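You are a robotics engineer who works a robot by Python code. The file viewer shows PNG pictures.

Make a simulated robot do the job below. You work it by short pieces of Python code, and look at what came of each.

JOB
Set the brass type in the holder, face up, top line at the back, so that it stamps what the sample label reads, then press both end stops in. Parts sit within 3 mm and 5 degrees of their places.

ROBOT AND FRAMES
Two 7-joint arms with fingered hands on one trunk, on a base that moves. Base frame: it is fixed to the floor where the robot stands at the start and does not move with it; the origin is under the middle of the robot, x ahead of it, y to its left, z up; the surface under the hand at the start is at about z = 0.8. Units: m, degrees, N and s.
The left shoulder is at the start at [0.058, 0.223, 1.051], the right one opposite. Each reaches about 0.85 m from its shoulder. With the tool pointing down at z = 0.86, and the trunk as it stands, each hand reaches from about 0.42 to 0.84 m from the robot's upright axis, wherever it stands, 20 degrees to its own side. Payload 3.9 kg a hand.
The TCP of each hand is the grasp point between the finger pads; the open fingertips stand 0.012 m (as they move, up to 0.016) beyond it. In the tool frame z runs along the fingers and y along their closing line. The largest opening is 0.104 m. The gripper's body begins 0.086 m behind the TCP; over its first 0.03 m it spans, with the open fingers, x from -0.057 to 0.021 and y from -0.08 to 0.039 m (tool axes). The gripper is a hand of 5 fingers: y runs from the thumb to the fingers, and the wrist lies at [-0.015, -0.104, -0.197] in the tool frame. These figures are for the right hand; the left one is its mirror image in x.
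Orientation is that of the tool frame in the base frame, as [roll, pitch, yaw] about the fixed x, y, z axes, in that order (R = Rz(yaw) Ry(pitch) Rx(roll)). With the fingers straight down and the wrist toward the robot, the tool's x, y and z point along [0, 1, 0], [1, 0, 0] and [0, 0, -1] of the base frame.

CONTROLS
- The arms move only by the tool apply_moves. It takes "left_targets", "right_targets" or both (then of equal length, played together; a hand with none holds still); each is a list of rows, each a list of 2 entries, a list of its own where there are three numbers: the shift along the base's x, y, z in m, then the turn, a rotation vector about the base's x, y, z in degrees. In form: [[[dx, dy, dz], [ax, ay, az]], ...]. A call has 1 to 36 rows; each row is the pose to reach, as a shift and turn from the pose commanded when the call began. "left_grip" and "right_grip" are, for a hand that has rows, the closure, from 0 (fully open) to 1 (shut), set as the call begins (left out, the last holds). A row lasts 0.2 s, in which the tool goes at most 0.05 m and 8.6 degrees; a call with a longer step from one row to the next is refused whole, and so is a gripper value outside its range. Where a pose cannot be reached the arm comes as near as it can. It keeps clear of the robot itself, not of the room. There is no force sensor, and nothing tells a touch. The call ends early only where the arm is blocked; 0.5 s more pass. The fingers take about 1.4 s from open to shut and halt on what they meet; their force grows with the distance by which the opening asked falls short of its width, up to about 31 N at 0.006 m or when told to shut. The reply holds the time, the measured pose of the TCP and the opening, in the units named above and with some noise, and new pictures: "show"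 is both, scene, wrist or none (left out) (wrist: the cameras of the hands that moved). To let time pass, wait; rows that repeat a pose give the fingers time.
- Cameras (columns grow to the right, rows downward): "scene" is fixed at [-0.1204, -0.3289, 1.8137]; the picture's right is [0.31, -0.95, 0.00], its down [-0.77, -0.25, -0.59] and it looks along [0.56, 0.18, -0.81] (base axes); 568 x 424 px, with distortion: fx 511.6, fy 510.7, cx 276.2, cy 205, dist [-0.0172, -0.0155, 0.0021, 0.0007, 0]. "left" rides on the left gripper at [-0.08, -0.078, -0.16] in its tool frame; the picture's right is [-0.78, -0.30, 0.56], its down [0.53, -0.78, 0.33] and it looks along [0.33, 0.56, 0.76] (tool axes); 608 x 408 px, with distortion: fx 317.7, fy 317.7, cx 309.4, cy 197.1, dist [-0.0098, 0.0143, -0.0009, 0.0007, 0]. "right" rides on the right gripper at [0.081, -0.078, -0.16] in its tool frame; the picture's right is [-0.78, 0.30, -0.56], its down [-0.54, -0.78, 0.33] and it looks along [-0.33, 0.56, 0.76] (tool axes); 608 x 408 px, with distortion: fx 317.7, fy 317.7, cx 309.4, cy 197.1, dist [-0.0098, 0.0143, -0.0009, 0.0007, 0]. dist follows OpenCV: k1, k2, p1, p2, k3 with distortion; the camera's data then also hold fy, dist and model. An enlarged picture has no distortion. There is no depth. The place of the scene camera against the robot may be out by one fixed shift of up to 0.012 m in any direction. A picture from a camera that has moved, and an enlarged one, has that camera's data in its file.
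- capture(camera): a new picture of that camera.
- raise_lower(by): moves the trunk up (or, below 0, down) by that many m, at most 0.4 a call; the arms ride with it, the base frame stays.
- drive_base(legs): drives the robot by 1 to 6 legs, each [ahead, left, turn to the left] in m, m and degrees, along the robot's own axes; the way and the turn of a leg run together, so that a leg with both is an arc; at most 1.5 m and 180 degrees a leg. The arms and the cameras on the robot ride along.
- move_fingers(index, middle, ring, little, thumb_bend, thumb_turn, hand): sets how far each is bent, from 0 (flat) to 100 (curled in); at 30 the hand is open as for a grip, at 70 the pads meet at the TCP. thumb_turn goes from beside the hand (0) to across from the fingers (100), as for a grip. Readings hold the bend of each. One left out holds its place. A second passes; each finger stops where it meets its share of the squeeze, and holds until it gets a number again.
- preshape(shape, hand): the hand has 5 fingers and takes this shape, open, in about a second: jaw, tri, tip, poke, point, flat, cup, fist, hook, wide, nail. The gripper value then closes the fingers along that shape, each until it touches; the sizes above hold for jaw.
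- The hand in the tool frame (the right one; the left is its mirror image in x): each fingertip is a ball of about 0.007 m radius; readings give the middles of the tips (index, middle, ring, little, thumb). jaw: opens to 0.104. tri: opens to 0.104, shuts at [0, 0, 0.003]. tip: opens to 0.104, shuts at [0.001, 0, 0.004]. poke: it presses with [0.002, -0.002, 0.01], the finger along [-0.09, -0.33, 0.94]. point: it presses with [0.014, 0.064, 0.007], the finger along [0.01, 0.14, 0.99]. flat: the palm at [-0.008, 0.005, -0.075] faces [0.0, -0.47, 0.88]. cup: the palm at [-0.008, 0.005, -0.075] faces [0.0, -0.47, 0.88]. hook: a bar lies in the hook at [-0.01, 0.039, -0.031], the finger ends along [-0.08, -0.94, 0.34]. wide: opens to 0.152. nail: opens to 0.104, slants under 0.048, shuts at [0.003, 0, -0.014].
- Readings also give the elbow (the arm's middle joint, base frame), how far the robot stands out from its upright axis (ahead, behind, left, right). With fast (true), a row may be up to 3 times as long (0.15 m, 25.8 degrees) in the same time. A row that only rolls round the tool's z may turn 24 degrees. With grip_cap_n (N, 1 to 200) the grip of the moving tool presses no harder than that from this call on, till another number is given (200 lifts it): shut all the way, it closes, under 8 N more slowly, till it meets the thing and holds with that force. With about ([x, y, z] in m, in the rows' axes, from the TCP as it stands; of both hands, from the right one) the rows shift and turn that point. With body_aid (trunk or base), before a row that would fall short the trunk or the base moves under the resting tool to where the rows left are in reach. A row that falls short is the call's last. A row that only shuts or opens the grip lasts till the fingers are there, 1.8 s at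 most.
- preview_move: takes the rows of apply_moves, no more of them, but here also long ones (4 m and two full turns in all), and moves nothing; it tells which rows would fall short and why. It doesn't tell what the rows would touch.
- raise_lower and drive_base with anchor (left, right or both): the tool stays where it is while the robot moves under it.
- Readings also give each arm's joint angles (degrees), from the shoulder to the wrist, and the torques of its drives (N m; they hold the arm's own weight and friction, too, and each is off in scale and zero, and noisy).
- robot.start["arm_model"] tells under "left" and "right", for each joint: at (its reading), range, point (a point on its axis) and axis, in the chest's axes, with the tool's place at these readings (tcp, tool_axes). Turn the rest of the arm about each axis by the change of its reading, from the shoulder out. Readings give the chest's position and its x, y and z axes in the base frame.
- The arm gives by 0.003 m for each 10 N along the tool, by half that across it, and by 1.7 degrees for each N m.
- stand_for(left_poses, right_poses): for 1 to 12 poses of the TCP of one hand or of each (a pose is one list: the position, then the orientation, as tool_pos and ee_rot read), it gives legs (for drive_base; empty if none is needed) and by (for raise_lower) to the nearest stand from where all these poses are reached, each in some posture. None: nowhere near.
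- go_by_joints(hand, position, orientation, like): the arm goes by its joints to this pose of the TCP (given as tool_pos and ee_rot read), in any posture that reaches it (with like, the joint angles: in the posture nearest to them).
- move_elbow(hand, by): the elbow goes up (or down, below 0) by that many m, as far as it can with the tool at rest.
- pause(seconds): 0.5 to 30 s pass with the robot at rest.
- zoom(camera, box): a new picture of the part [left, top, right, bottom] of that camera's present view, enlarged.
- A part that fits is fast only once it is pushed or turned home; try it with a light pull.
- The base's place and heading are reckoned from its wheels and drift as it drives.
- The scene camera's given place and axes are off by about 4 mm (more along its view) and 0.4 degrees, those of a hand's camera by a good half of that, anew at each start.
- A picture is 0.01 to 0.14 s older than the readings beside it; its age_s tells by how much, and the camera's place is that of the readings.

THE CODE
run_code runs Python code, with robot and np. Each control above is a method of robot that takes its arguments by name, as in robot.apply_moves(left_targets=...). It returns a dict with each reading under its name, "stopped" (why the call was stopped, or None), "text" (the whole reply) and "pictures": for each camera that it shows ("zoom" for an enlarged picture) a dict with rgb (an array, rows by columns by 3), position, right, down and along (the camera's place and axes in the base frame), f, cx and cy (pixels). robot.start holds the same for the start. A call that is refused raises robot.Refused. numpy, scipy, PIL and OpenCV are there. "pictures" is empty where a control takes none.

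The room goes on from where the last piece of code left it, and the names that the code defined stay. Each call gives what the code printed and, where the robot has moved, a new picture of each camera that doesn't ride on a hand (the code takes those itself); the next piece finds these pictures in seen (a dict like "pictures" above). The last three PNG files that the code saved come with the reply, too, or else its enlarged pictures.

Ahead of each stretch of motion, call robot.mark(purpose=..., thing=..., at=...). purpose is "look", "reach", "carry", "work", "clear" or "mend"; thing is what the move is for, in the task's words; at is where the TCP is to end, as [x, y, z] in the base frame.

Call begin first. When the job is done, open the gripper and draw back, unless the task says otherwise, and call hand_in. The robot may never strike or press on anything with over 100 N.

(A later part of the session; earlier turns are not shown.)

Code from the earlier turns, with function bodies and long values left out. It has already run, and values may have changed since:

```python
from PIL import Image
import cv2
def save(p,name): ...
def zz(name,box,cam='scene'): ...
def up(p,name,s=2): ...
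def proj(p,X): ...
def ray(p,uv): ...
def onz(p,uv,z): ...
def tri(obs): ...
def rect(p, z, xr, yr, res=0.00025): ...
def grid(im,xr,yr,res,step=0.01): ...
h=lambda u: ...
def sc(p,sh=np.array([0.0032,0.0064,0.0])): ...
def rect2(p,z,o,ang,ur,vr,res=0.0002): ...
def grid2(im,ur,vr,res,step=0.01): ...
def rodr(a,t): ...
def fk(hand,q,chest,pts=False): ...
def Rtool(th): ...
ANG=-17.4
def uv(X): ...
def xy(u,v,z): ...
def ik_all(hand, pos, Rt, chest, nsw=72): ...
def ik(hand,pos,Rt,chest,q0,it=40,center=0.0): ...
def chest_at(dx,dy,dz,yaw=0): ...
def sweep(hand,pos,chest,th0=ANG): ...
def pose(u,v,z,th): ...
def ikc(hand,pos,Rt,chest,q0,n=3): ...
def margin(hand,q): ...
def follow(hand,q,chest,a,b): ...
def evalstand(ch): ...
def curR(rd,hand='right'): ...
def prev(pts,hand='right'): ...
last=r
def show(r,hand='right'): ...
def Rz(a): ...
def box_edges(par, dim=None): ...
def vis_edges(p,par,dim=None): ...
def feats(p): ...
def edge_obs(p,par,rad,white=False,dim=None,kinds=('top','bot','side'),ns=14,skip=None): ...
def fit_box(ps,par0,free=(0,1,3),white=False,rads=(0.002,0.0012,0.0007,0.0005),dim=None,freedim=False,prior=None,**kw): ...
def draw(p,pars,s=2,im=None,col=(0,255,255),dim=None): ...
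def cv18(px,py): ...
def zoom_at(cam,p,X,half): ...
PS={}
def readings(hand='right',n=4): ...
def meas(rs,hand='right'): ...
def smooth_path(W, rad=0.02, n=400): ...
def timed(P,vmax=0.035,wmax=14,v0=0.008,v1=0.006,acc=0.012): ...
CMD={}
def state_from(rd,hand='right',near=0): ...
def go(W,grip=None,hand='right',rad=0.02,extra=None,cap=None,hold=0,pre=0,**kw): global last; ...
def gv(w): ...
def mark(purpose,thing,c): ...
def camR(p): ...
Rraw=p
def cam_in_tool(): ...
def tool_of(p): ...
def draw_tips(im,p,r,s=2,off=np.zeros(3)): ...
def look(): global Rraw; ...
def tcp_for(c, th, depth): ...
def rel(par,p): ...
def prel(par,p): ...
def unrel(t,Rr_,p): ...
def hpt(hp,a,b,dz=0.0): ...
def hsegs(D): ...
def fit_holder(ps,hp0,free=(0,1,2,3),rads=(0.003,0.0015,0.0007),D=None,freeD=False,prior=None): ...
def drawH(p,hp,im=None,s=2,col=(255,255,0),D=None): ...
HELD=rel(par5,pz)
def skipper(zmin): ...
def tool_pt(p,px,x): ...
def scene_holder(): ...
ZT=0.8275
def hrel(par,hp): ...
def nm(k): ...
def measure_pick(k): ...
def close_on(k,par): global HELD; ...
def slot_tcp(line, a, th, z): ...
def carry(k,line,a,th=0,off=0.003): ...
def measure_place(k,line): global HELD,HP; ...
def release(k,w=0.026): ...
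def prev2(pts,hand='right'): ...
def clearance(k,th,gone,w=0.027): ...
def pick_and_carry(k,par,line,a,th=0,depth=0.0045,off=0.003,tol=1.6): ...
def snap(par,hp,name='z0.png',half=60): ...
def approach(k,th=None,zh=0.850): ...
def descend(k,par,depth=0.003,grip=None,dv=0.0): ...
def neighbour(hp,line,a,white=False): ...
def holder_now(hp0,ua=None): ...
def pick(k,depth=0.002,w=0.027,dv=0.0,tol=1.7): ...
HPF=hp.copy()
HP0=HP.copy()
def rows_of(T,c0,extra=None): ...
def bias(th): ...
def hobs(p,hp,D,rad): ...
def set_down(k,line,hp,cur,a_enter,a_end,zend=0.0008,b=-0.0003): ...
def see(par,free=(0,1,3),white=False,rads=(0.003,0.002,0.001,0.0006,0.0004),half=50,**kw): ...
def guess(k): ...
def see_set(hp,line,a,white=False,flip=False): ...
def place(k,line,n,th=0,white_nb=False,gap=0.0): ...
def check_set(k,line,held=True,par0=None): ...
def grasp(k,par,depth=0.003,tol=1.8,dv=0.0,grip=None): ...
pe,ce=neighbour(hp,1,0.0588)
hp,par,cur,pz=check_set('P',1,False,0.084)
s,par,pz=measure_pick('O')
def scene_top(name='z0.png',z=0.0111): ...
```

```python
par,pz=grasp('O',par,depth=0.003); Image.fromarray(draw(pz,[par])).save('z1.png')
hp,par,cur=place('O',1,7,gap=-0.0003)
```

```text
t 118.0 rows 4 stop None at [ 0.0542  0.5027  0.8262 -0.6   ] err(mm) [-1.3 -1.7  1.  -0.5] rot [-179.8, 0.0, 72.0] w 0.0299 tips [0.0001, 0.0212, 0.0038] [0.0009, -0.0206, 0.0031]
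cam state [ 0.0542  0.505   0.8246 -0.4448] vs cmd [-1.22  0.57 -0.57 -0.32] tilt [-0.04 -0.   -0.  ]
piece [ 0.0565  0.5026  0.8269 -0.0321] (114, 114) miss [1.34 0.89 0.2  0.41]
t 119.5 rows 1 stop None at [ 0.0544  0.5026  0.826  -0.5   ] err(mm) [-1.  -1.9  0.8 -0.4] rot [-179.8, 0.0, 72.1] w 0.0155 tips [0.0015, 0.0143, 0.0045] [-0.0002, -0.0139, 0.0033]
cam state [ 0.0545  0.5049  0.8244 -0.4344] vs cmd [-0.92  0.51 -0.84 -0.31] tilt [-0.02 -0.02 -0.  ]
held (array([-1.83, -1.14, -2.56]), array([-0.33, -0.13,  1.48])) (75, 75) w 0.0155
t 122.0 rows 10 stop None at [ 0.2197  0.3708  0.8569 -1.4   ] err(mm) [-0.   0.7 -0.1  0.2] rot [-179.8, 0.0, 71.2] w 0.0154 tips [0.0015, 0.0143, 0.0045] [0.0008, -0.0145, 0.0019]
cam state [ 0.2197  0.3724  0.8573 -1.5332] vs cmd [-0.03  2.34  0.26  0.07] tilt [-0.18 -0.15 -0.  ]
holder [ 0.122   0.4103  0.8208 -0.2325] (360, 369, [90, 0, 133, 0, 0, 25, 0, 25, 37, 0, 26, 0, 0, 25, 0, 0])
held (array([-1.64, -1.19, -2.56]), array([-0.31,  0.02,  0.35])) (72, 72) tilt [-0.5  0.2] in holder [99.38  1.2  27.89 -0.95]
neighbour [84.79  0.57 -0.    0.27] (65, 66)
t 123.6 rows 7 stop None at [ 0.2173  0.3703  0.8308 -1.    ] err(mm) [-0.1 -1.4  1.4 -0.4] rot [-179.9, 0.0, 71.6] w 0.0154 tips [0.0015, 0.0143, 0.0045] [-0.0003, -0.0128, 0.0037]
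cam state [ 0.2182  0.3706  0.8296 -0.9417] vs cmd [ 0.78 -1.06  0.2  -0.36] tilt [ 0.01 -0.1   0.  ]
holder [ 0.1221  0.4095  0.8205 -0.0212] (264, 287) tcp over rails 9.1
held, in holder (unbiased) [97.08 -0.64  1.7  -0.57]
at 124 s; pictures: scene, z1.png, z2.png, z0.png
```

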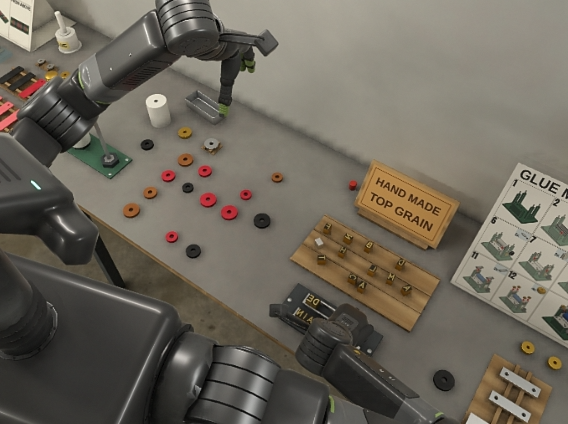

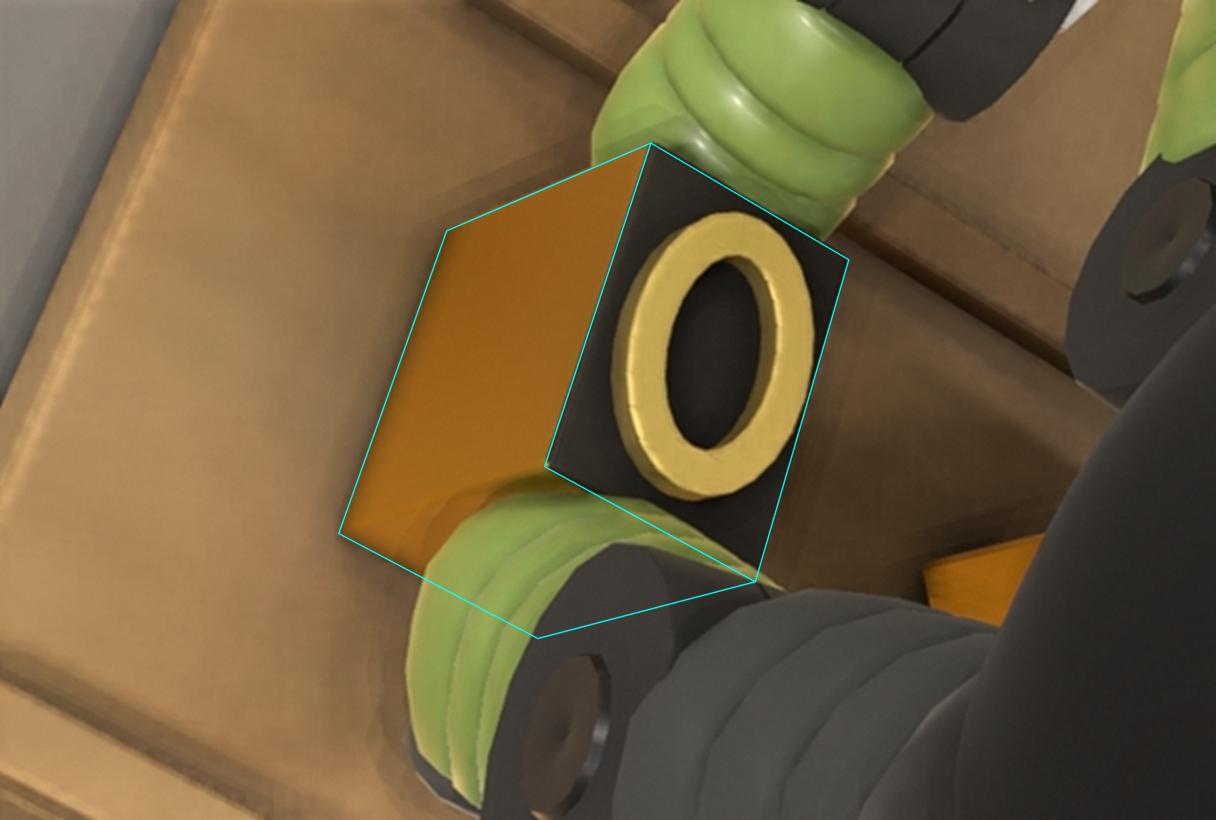

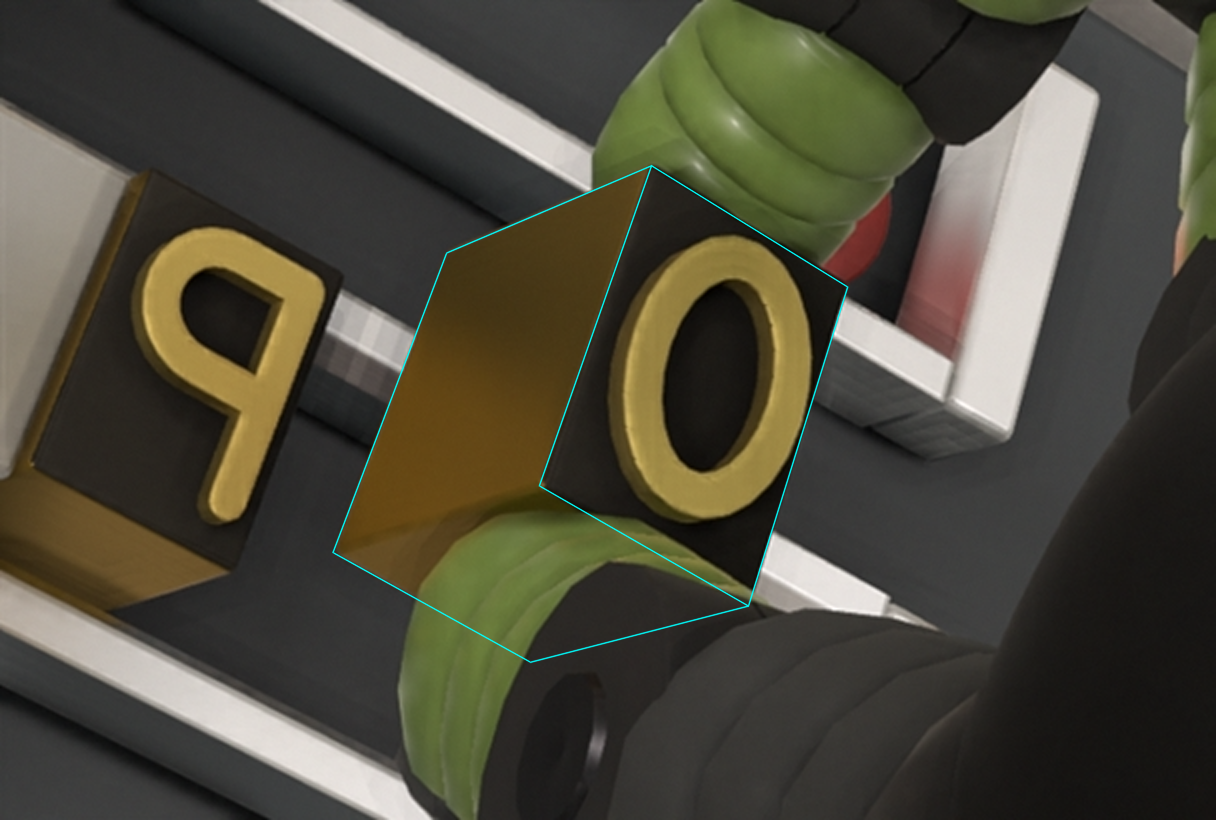

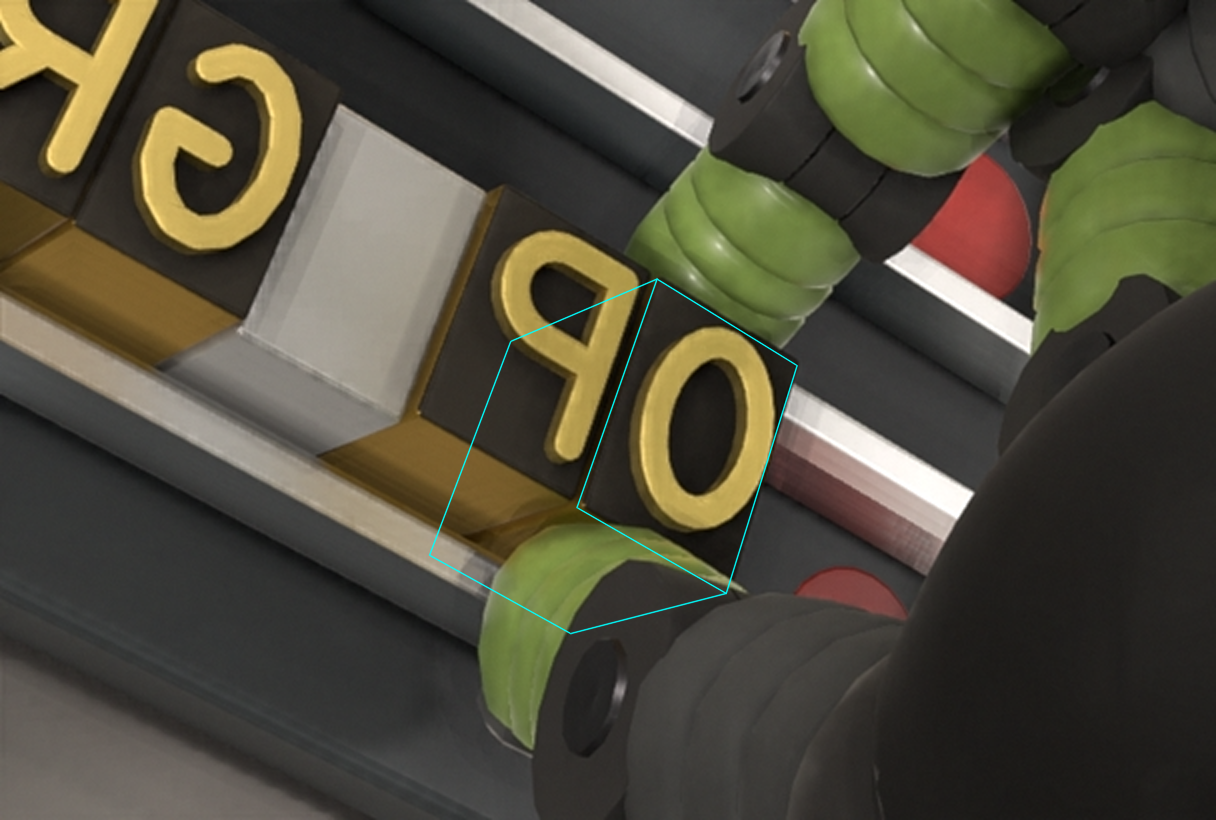

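```python
def guess(k):
    c=PS[k].copy(); c[2]=ZT; c[0]+=0.0008; c[1]-=0.003
    if k[0]=='S': c[2]-=0.0014; c[1]+=0.0007
    th=(c[3]+90)%180-90; e=np.array([0.00175,-0.003,0]); c[:3]+=Rz(th)@e-e
    return c
def finish(k,line,n,w=0.0265):
    release(k,w)
    a=0.0068+0.013*n
    hp,par,cur,pz=check_set(k,line,False,a); snap(par,hp,'z1.png',half=100)
    assert abs(cur[0]-a)<0.002 and abs(cur[3])<3 and abs(cur[1])<0.0015
    return cur[0]-a
gap=finish('O',1,7)
PS['T'][3]=-52
approach('T'); show(last)
s,par,pz=measure_pick('T'); print((par-guess('T'))[:4])
assert np.linalg.norm(par[:2]-guess('T')[:2])<0.004
par,pz=grasp('T',par,depth=0.003)
hp,par,cur=place('T',1,8,gap=gap)
```

```text
t 125.1 rows 1 stop None at [ 0.2165  0.3707  0.8285 -1.    ] err(mm) [-0.9 -1.  -0.9 -0.4] rot [-179.8, -0.1, 71.6] w 0.0274 tips [-0.0004, 0.0194, 0.0053] [0.0, -0.0212, 0.0032]
cam state [ 0.2178  0.3701  0.829  -1.0137] vs cmd [ 0.44 -1.63 -0.41 -0.43] tilt [-0.15 -0.25 -0.  ]
holder [ 0.1226  0.4096  0.8206 -0.1561] (282, 300) tcp over rails 8.4
set [97.61 -0.01 -0.    0.65] (44, 50)
t 127.8 rows 11 stop None at [  0.0923   0.51     0.849  -52.3   ] err(mm) [-0.3 -2.  -1.  -0.3] rot [-179.9, 0.0, 20.3] w 0.0276 tips [-0.0004, 0.0194, 0.0053] [0.0, -0.0212, 0.0032]
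t 127.8 stopped None uvz [0.0923 0.51   0.849 ] rot [-179.9, 0.0, 20.3] w 0.0276 bend [60.0, 93.0, 95.0, 96.0, 60.0, 100.0] 
 tips [[-0.0004, 0.0194, 0.0053], [-0.0095, -0.004, -0.047], [-0.0252, -0.0067, -0.0552], [-0.036, -0.0083, -0.062], [0.0, -0.0212, 0.0032]] 
 q [45.4, 32.5, -62.6, 99.7, 20.6, -115.1, 117.1]
cam state [  0.0925   0.51     0.8503 -52.3419] vs cmd [-0.08 -2.03  0.27 -0.34] tilt [ 0.04 -0.   -0.  ]
piece [  0.0927   0.5074   0.8279 -55.4667] (115, 118)
[ 0.0021 -0.0018  0.0004 -3.4667]
t 129.0 rows 4 stop None at [  0.0934   0.5107   0.8258 -55.1   ] err(mm) [-1.5  0.6 -0.   0.4] rot [-179.7, 0.3, 17.5] w 0.0276 tips [-0.0004, 0.0194, 0.0053] [0.0, -0.0212, 0.0032]
cam state [  0.0934   0.5111   0.8275 -55.1436] vs cmd [-1.48  1.    1.65  0.32] tilt [-0.14 -0.13  0.  ]
piece [  0.0917   0.5079   0.8287 -55.2455] (104, 111) miss [ 0.44 -0.52 -0.88 -0.1 ]
t 130.1 rows 1 stop None at [  0.0938   0.5106   0.8259 -55.1   ] err(mm) [-1.1  0.5  0.1  0.4] rot [-179.7, 0.3, 17.5] w 0.0168 tips [0.0009, 0.014, 0.0036] [0.0001, -0.0145, 0.0034]
cam state [  0.0938   0.5111   0.8276 -55.1479] vs cmd [-1.03  0.96  1.75  0.32] tilt [-0.14 -0.11  0.  ]
held (array([-1.24, -1.58, -0.99]), array([-0.56,  0.07,  0.36])) (81, 81) w 0.0168
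t 132.9 rows 11 stop None at [ 0.2329  0.3686  0.8559 -0.5   ] err(mm) [-0.5 -1.8 -1.1 -0. ] rot [-179.7, -0.2, 72.1] w 0.0161 tips [0.0008, 0.0141, 0.0044] [-0.0004, -0.015, 0.0028]
cam state [ 0.2329  0.3704  0.8559 -0.493 ] vs cmd [-0.45  0.   -1.12 -0.01] tilt [-0.27 -0.28 -0.  ]
holder [ 0.1223  0.4094  0.82   -0.144 ] (371, 371, [110, 0, 143, 0, 0, 25, 0, 11, 25, 0, 21, 0, 0, 25, 0, 3])
held (array([-1.27, -1.4 , -1.  ]), array([-1.3 , -0.41,  0.99])) (75, 75) tilt [-1.7 -0.2] in holder [112.08  -0.42  25.8    0.64]
neighbour [97.63  0.07 -0.    0.38] (64, 66)
t 134.4 rows 7 stop None at [ 0.2312  0.3693  0.8295 -1.1   ] err(mm) [ 0.3 -2.   0.5  0. ] rot [-179.9, 0.3, 71.5] w 0.016 tips [-0.0001, 0.0149, 0.0041] [-0.0004, -0.015, 0.0028]
cam state [ 0.2321  0.3714  0.8294 -0.9869] vs cmd [1.11 0.1  0.46 0.15] tilt [ 0.25  0.01 -0.  ]
holder [ 0.1224  0.4095  0.8203 -0.0651] (283, 310) tcp over rails 9.2
held, in holder (unbiased) [110.42  -0.11   0.19   0.06]
at 134 s; pictures: scene, z1.png, z2.png, z0.png
```

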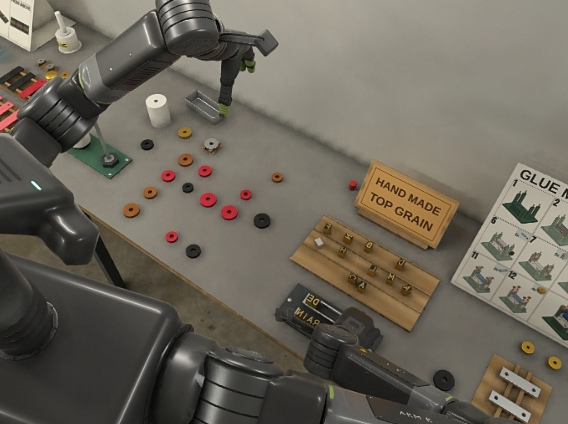

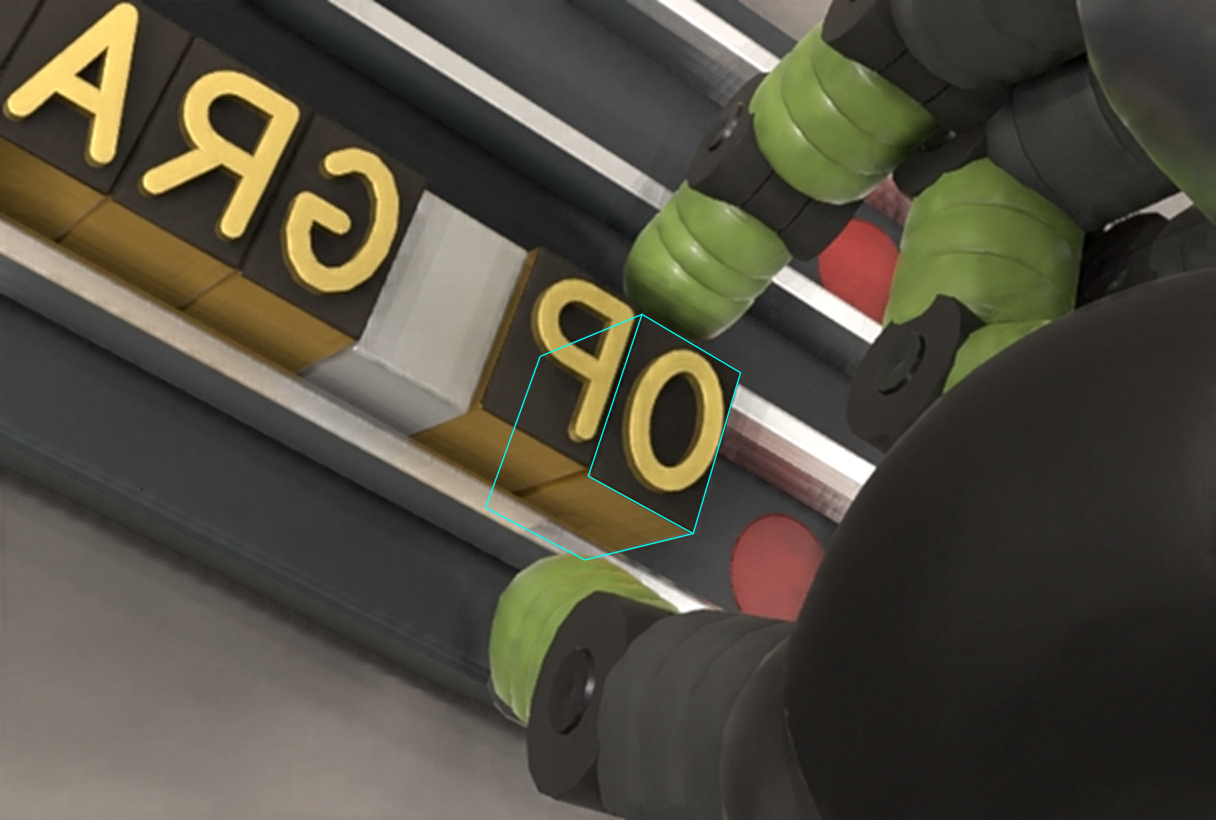

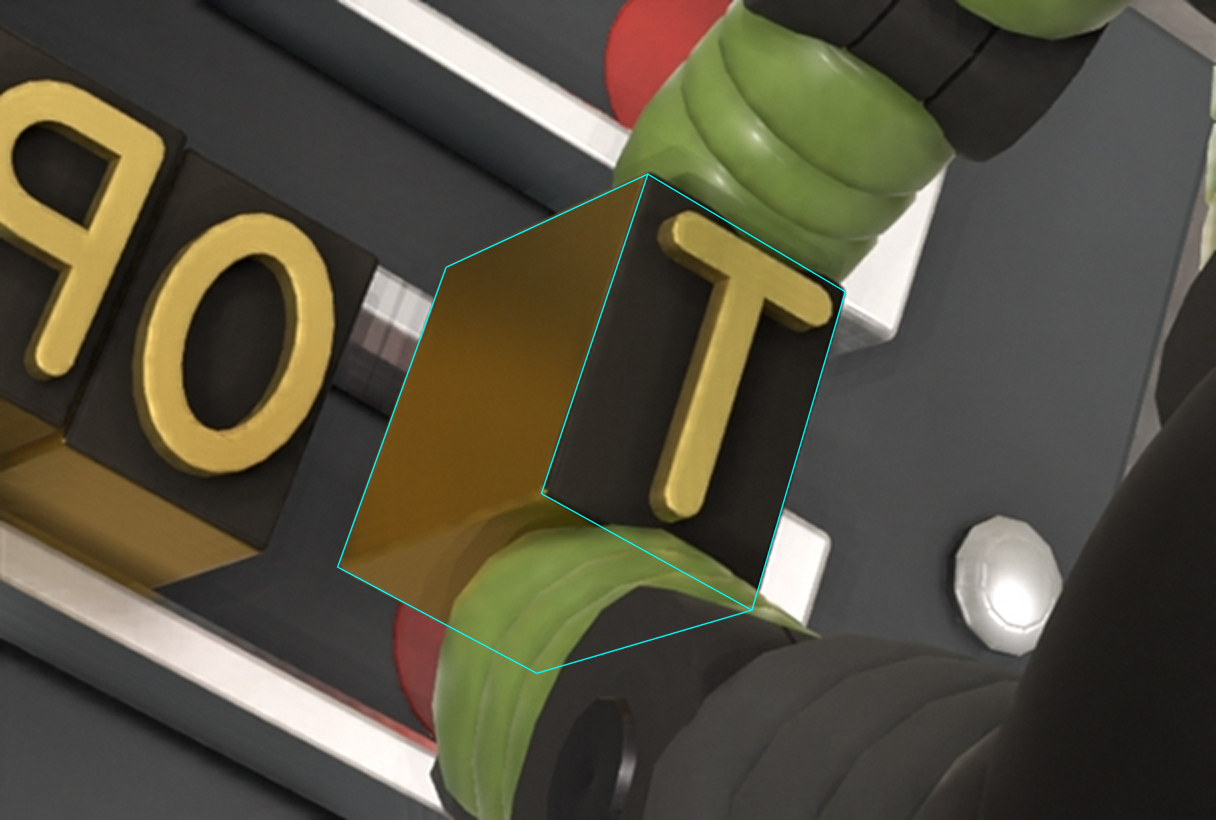

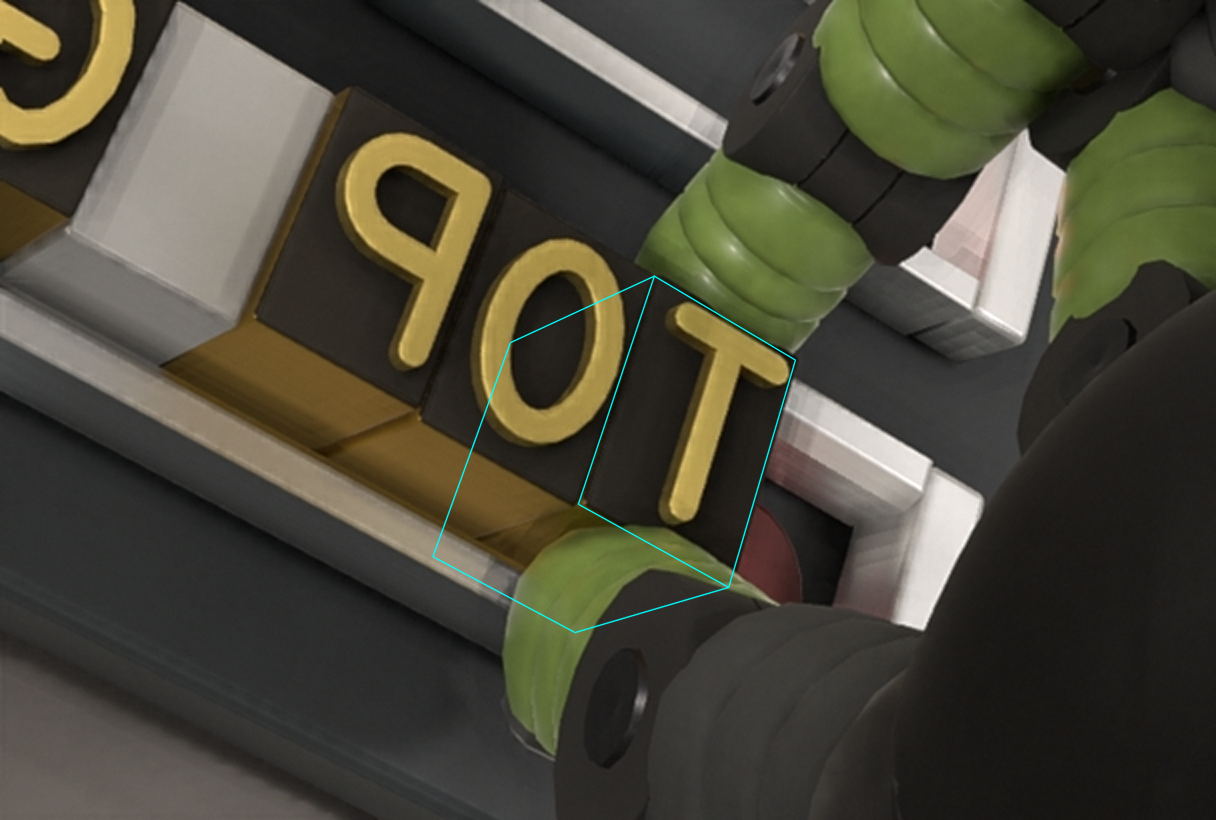

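```python
gap=finish('T',1,8)
approach('A2')
s,par,pz=measure_pick('A2'); print((par-guess('A2'))[:4])
assert np.linalg.norm(par[:2]-guess('A2')[:2])<0.004
scene_top('z3.png')
par,pz=grasp('A2',par,depth=0.003)
hp,par,cur=place('A2',0,2,gap=0)
```

```text
t 135.9 rows 1 stop None at [ 0.2308  0.3708  0.8291 -1.    ] err(mm) [-0.2 -0.6  0.1  0.1] rot [-179.9, 0.2, 71.6] w 0.0274 tips [-0.0003, 0.0197, 0.0041] [0.0004, -0.0201, 0.0028]
cam state [ 0.2316  0.372   0.8302 -0.989 ] vs cmd [0.66 0.7  1.22 0.14] tilt [ 0.12 -0.13  0.  ]
holder [ 0.123   0.4106  0.8207 -0.0825] (264, 300) tcp over rails 9.5
set [111.3   -0.26  -0.     0.39] (52, 57)
t 138.4 rows 10 stop None at [  0.2836   0.5523   0.8503 -29.3   ] err(mm) [ 0.6 -1.2  0.3 -0.1] rot [-179.9, -0.1, 43.3] w 0.0275 tips [-0.0003, 0.0197, 0.0041] [0.0004, -0.0201, 0.0028]
cam state [  0.2832   0.5541   0.8503 -29.3343] vs cmd [ 0.19  0.69  0.3  -0.1 ] tilt [-0.1   0.06 -0.  ]
piece [  0.2819   0.5493   0.827  -30.3485] (109, 112)
[-0.0003 -0.0007 -0.0005 -1.1132]
[0.1234 0.4086 0.823  0.0549] (553, 553)
t 139.4 rows 4 stop None at [  0.283    0.5519   0.824  -30.    ] err(mm) [ 0.3 -0.8 -0.9  0.3] rot [-179.9, 0.0, 42.6] w 0.0275 tips [-0.0003, 0.0197, 0.0041] [0.0004, -0.0201, 0.0028]
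cam state [  0.2836   0.5528   0.8235 -30.1101] vs cmd [ 0.91  0.13 -1.42  0.24] tilt [-0.17 -0.07 -0.  ]
piece [  0.2829   0.5494   0.826  -30.1532] (110, 114) miss [ 0.03 -0.05  0.37 -0.04]
t 140.9 rows 1 stop None at [  0.2827   0.5519   0.8244 -30.    ] err(mm) [-0.  -0.8 -0.5  0.3] rot [-179.9, -0.1, 42.6] w 0.0119 tips [0.0005, 0.0132, 0.0046] [-0.0001, -0.0154, 0.0024]
cam state [  0.2832   0.5527   0.8239 -30.0937] vs cmd [ 0.47  0.05 -0.96  0.25] tilt [-0.18 -0.03 -0.  ]
held (array([-1.46, -2.58, -1.94]), array([-0.43, -0.2 ,  0.91])) (76, 77) w 0.0119
t 143.2 rows 9 stop None at [ 0.1555  0.4106  0.8562 -1.    ] err(mm) [ 0.  -1.  -0.8  0. ] rot [-179.7, -0.1, 71.6] w 0.0119 tips [0.001, 0.0124, 0.0034] [-0.0001, -0.0154, 0.0024]
cam state [ 0.1561  0.4113  0.8567 -1.0391] vs cmd [ 0.6  -0.35 -0.32  0.  ] tilt [-0.31 -0.1  -0.  ]
holder [ 0.1226  0.409   0.8214 -0.1261] (388, 391, [21, 0, 33, 0, 0, 25, 0, 24, 206, 0, 22, 0, 1, 25, 0, 26])
held (array([-1.31, -2.84, -1.93]), array([-0.17, -0.46,  0.94])) (73, 73) tilt [-0.4 -0.2] in holder [34.79 -0.59 26.16  0.03]
neighbour [20.03  0.13 -0.    0.18] (64, 65)
t 145.0 rows 7 stop None at [ 0.1536  0.4111  0.8311 -1.1   ] err(mm) [ 0.2 -1.2  1.1 -0. ] rot [-179.7, -0.2, 71.5] w 0.0142 tips [0.0006, 0.0131, 0.0034] [-0.0004, -0.0154, 0.0022]
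cam state [ 0.1532  0.4115  0.8315 -1.0667] vs cmd [-0.24 -0.84  1.51 -0.  ] tilt [-0.18 -0.15 -0.  ]
holder [ 0.1217  0.4087  0.8217 -0.012 ] (285, 311) tcp over rails 9.8
held, in holder (unbiased) [32.14 -0.56  1.74 -0.12]
at 145 s; pictures: scene, z3.png, z2.png, z0.png
```

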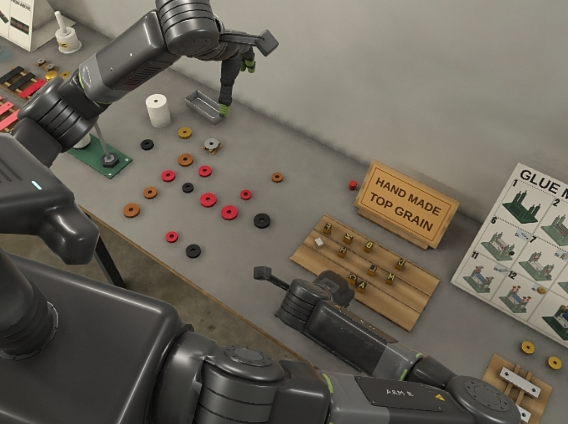

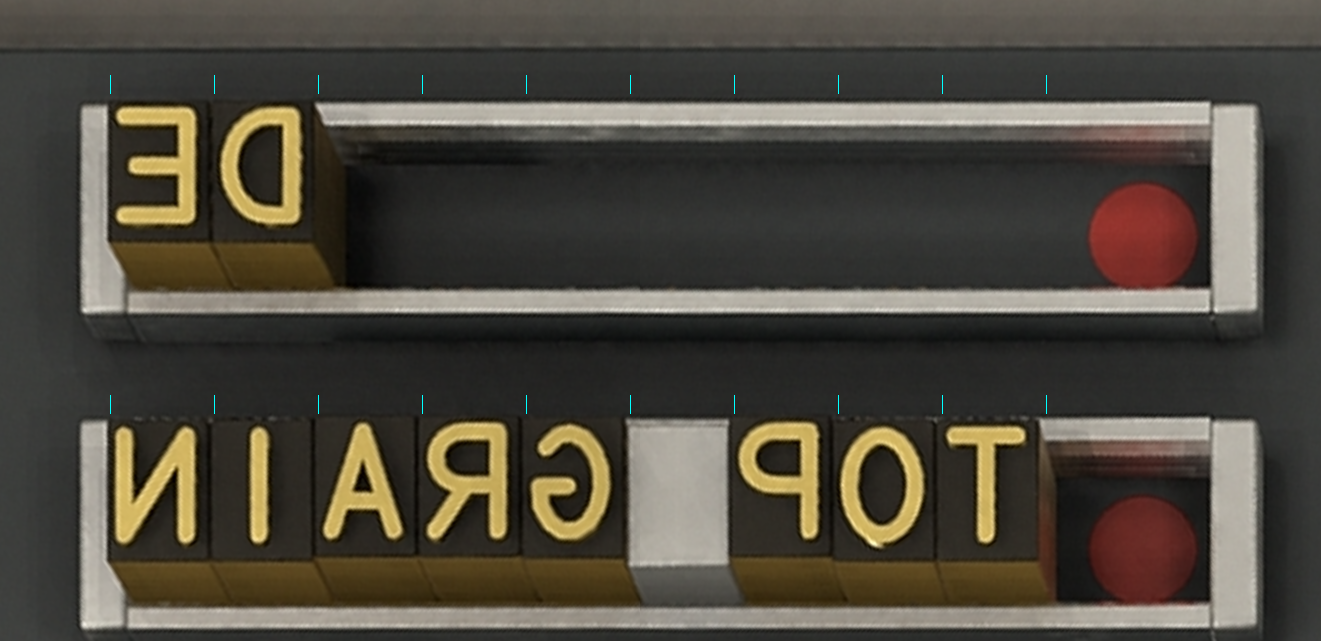

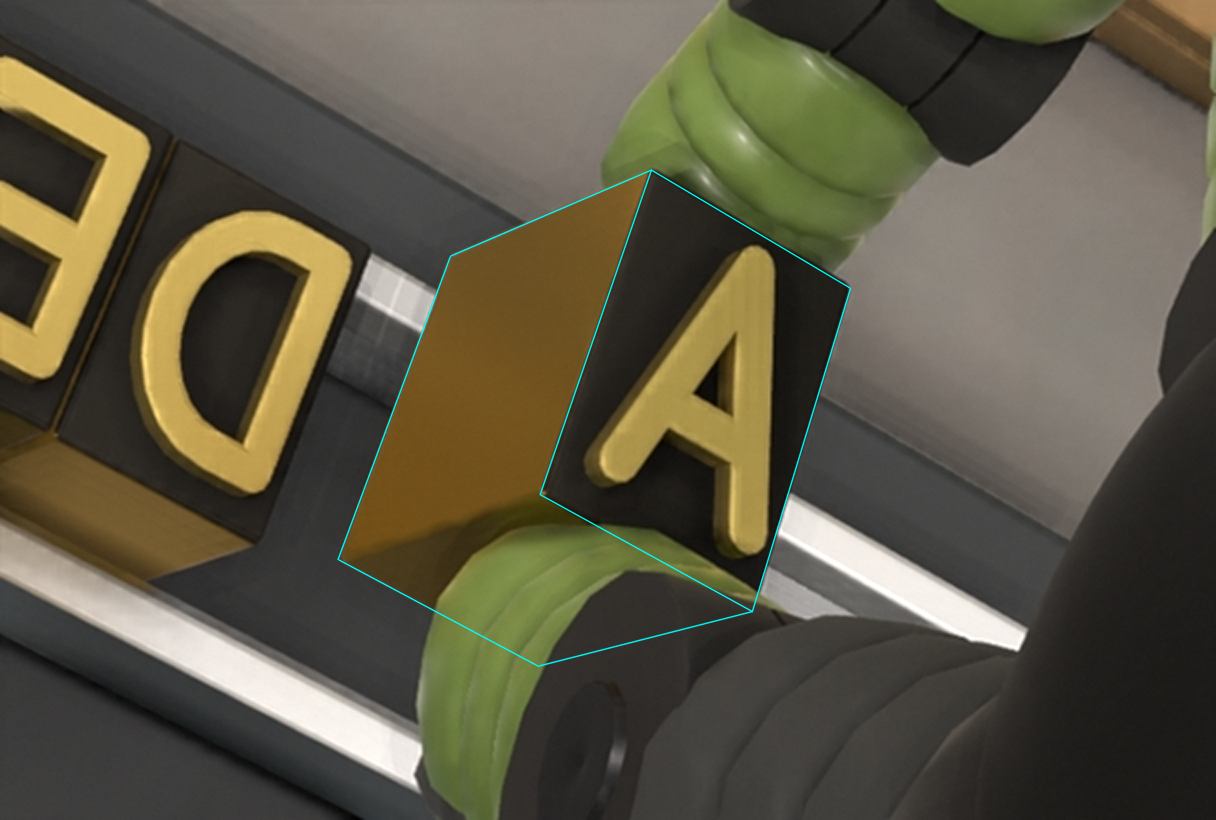

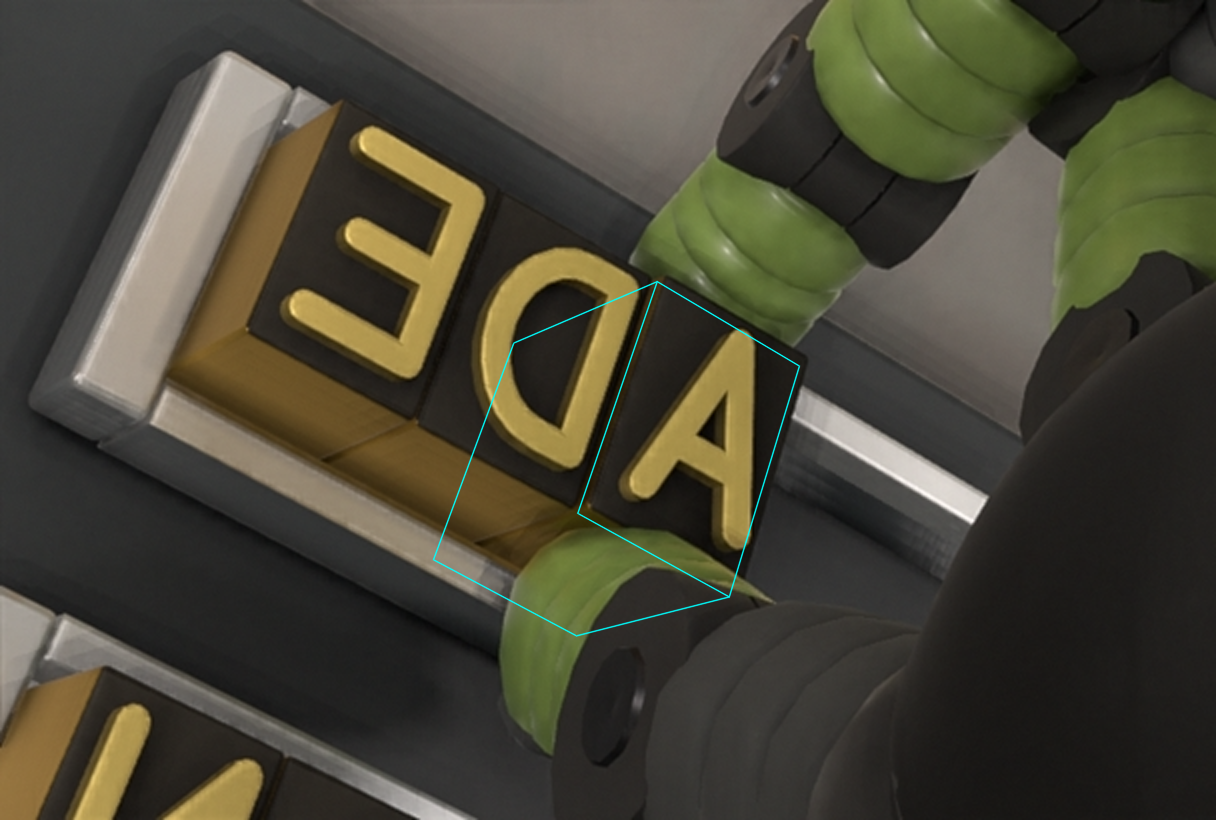

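```python
def finish(k,line,n,w=0.0225):
    mark('clear',nm(k),CMD['right'])
    c=CMD['right']; go([c+[0.0004,0.0004,0.0006,0]],grip=gv(w),hold=3)
    a=0.0068+0.013*n
    hp,par,cur,pz=check_set(k,line,False,a); snap(par,hp,'z1.png',half=100)
    assert abs(cur[0]-a)<0.002 and abs(cur[3])<3 and abs(cur[1])<0.0015
    return cur[0]-a
def fetch(k,depth=0.003,w=0.026):
    approach(k)
    s,par,pz=measure_pick(k); print('off guess',(par-guess(k))[:4])
    assert np.linalg.norm(par[:2]-guess(k)[:2])<0.004
    return grasp(k,par,depth=depth,grip=gv(w))
gap=finish('A2',0,2)
fetch('M')
hp,par,cur=place('M',0,3,gap=gap)
```

```text
t 146.9 rows 4 stop None at [ 0.1536  0.4125  0.8296 -1.    ] err(mm) [-0.2 -0.2 -1.   0.1] rot [-179.7, -0.2, 71.6] w 0.0213 tips [0.0002, 0.0183, 0.0044] [-0.001, -0.018, 0.0024]
cam state [ 0.1527  0.413   0.8308 -1.0551] vs cmd [-1.09  0.3   0.23  0.01] tilt [-0.34 -0.26 -0.  ]
holder [ 0.1216  0.4095  0.8205 -0.1062] (247, 264) tcp over rails 10.3
set [32.25  0.63 -0.    0.31] (51, 57)
t 149.2 rows 9 stop None at [ 0.2416  0.5594  0.8495 10.1   ] err(mm) [-0.7  1.2 -0.5  0.4] rot [-179.8, -0.3, 82.7] w 0.0213 tips [0.0002, 0.0183, 0.0044] [-0.001, -0.018, 0.0024]
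cam state [ 0.2402  0.5594  0.8496 10.1291] vs cmd [-2.13  1.14 -0.36  0.47] tilt [-0.27 -0.12 -0.  ]
piece [0.2422 0.5544 0.8273 8.8543] (110, 110)
off guess [-0.0017 -0.0007 -0.0002 -0.8003]
t 150.4 rows 4 stop None at [0.2417 0.5553 0.8246 8.6   ] err(mm) [ 1.  -2.2 -0.6 -0.3] rot [-179.8, -0.2, 81.2] w 0.0222 tips [-0.0006, 0.0204, 0.004] [-0.0001, -0.0217, 0.0028]
cam state [0.2412 0.5562 0.8268 8.6548] vs cmd [ 0.57 -1.36  1.6  -0.2 ] tilt [-0.31 -0.17 -0.  ]
piece [0.2429 0.554  0.8288 9.0324] (106, 110) miss [ 0.13  0.91 -0.17  0.38]
t 151.7 rows 1 stop None at [0.2417 0.5553 0.8246 8.6   ] err(mm) [ 1.  -2.2 -0.6 -0.3] rot [-179.7, -0.2, 81.2] w 0.0115 tips [-0.0005, 0.0128, 0.0043] [-0.0003, -0.0138, 0.0034]
cam state [0.2413 0.5562 0.8267 8.6413] vs cmd [ 0.61 -1.31  1.51 -0.21] tilt [-0.3  -0.18 -0.  ]
held (array([-0.97, -3.15, -3.91]), array([ 0.17, -0.94,  1.33])) (65, 69) w 0.0115
t 153.9 rows 9 stop None at [ 0.1707  0.41    0.8581 -1.7   ] err(mm) [ 2.2 -2.1  1.1 -0.2] rot [-179.7, -0.1, 70.9] w 0.0115 tips [-0.0005, 0.0128, 0.0043] [-0.0003, -0.0138, 0.0034]
cam state [ 0.1708  0.4106  0.8568 -1.7109] vs cmd [ 2.33 -1.54 -0.18 -0.25] tilt [-0.35 -0.08 -0.  ]
holder [ 0.1224  0.4094  0.8199 -0.1306] (368, 369, [22, 0, 40, 0, 0, 25, 0, 0, 201, 0, 22, 0, 0, 25, 0, 26])
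held (array([-0.79, -1.59, -3.91]), array([-4.61, -0.97, -1.63])) (62, 69) tilt [-4.8 -0.5] in holder [49.25 -1.16 29.77 -3.2 ]
neighbour [32.95  0.7  -0.    0.15] (63, 65)
t 155.3 rows 7 stop None at [0.1669 0.4121 0.8293 1.3   ] err(mm) [ 0.3 -0.2  0.8 -0.2] rot [-179.9, 0.2, 73.9] w 0.0121 tips [0.0007, 0.0126, 0.0038] [0.0001, -0.0152, 0.0032]
cam state [0.1665 0.4129 0.8299 1.4282] vs cmd [-0.1   0.66  1.45 -0.06] tilt [ 0.07 -0.01 -0.  ]
holder [0.1221 0.4096 0.8206 0.0058] (297, 314) tcp over rails 9.3
held, in holder (unbiased) [44.83  0.43  3.22 -0.21]
at 155 s; pictures: scene, z1.png, z2.png, z0.png
```

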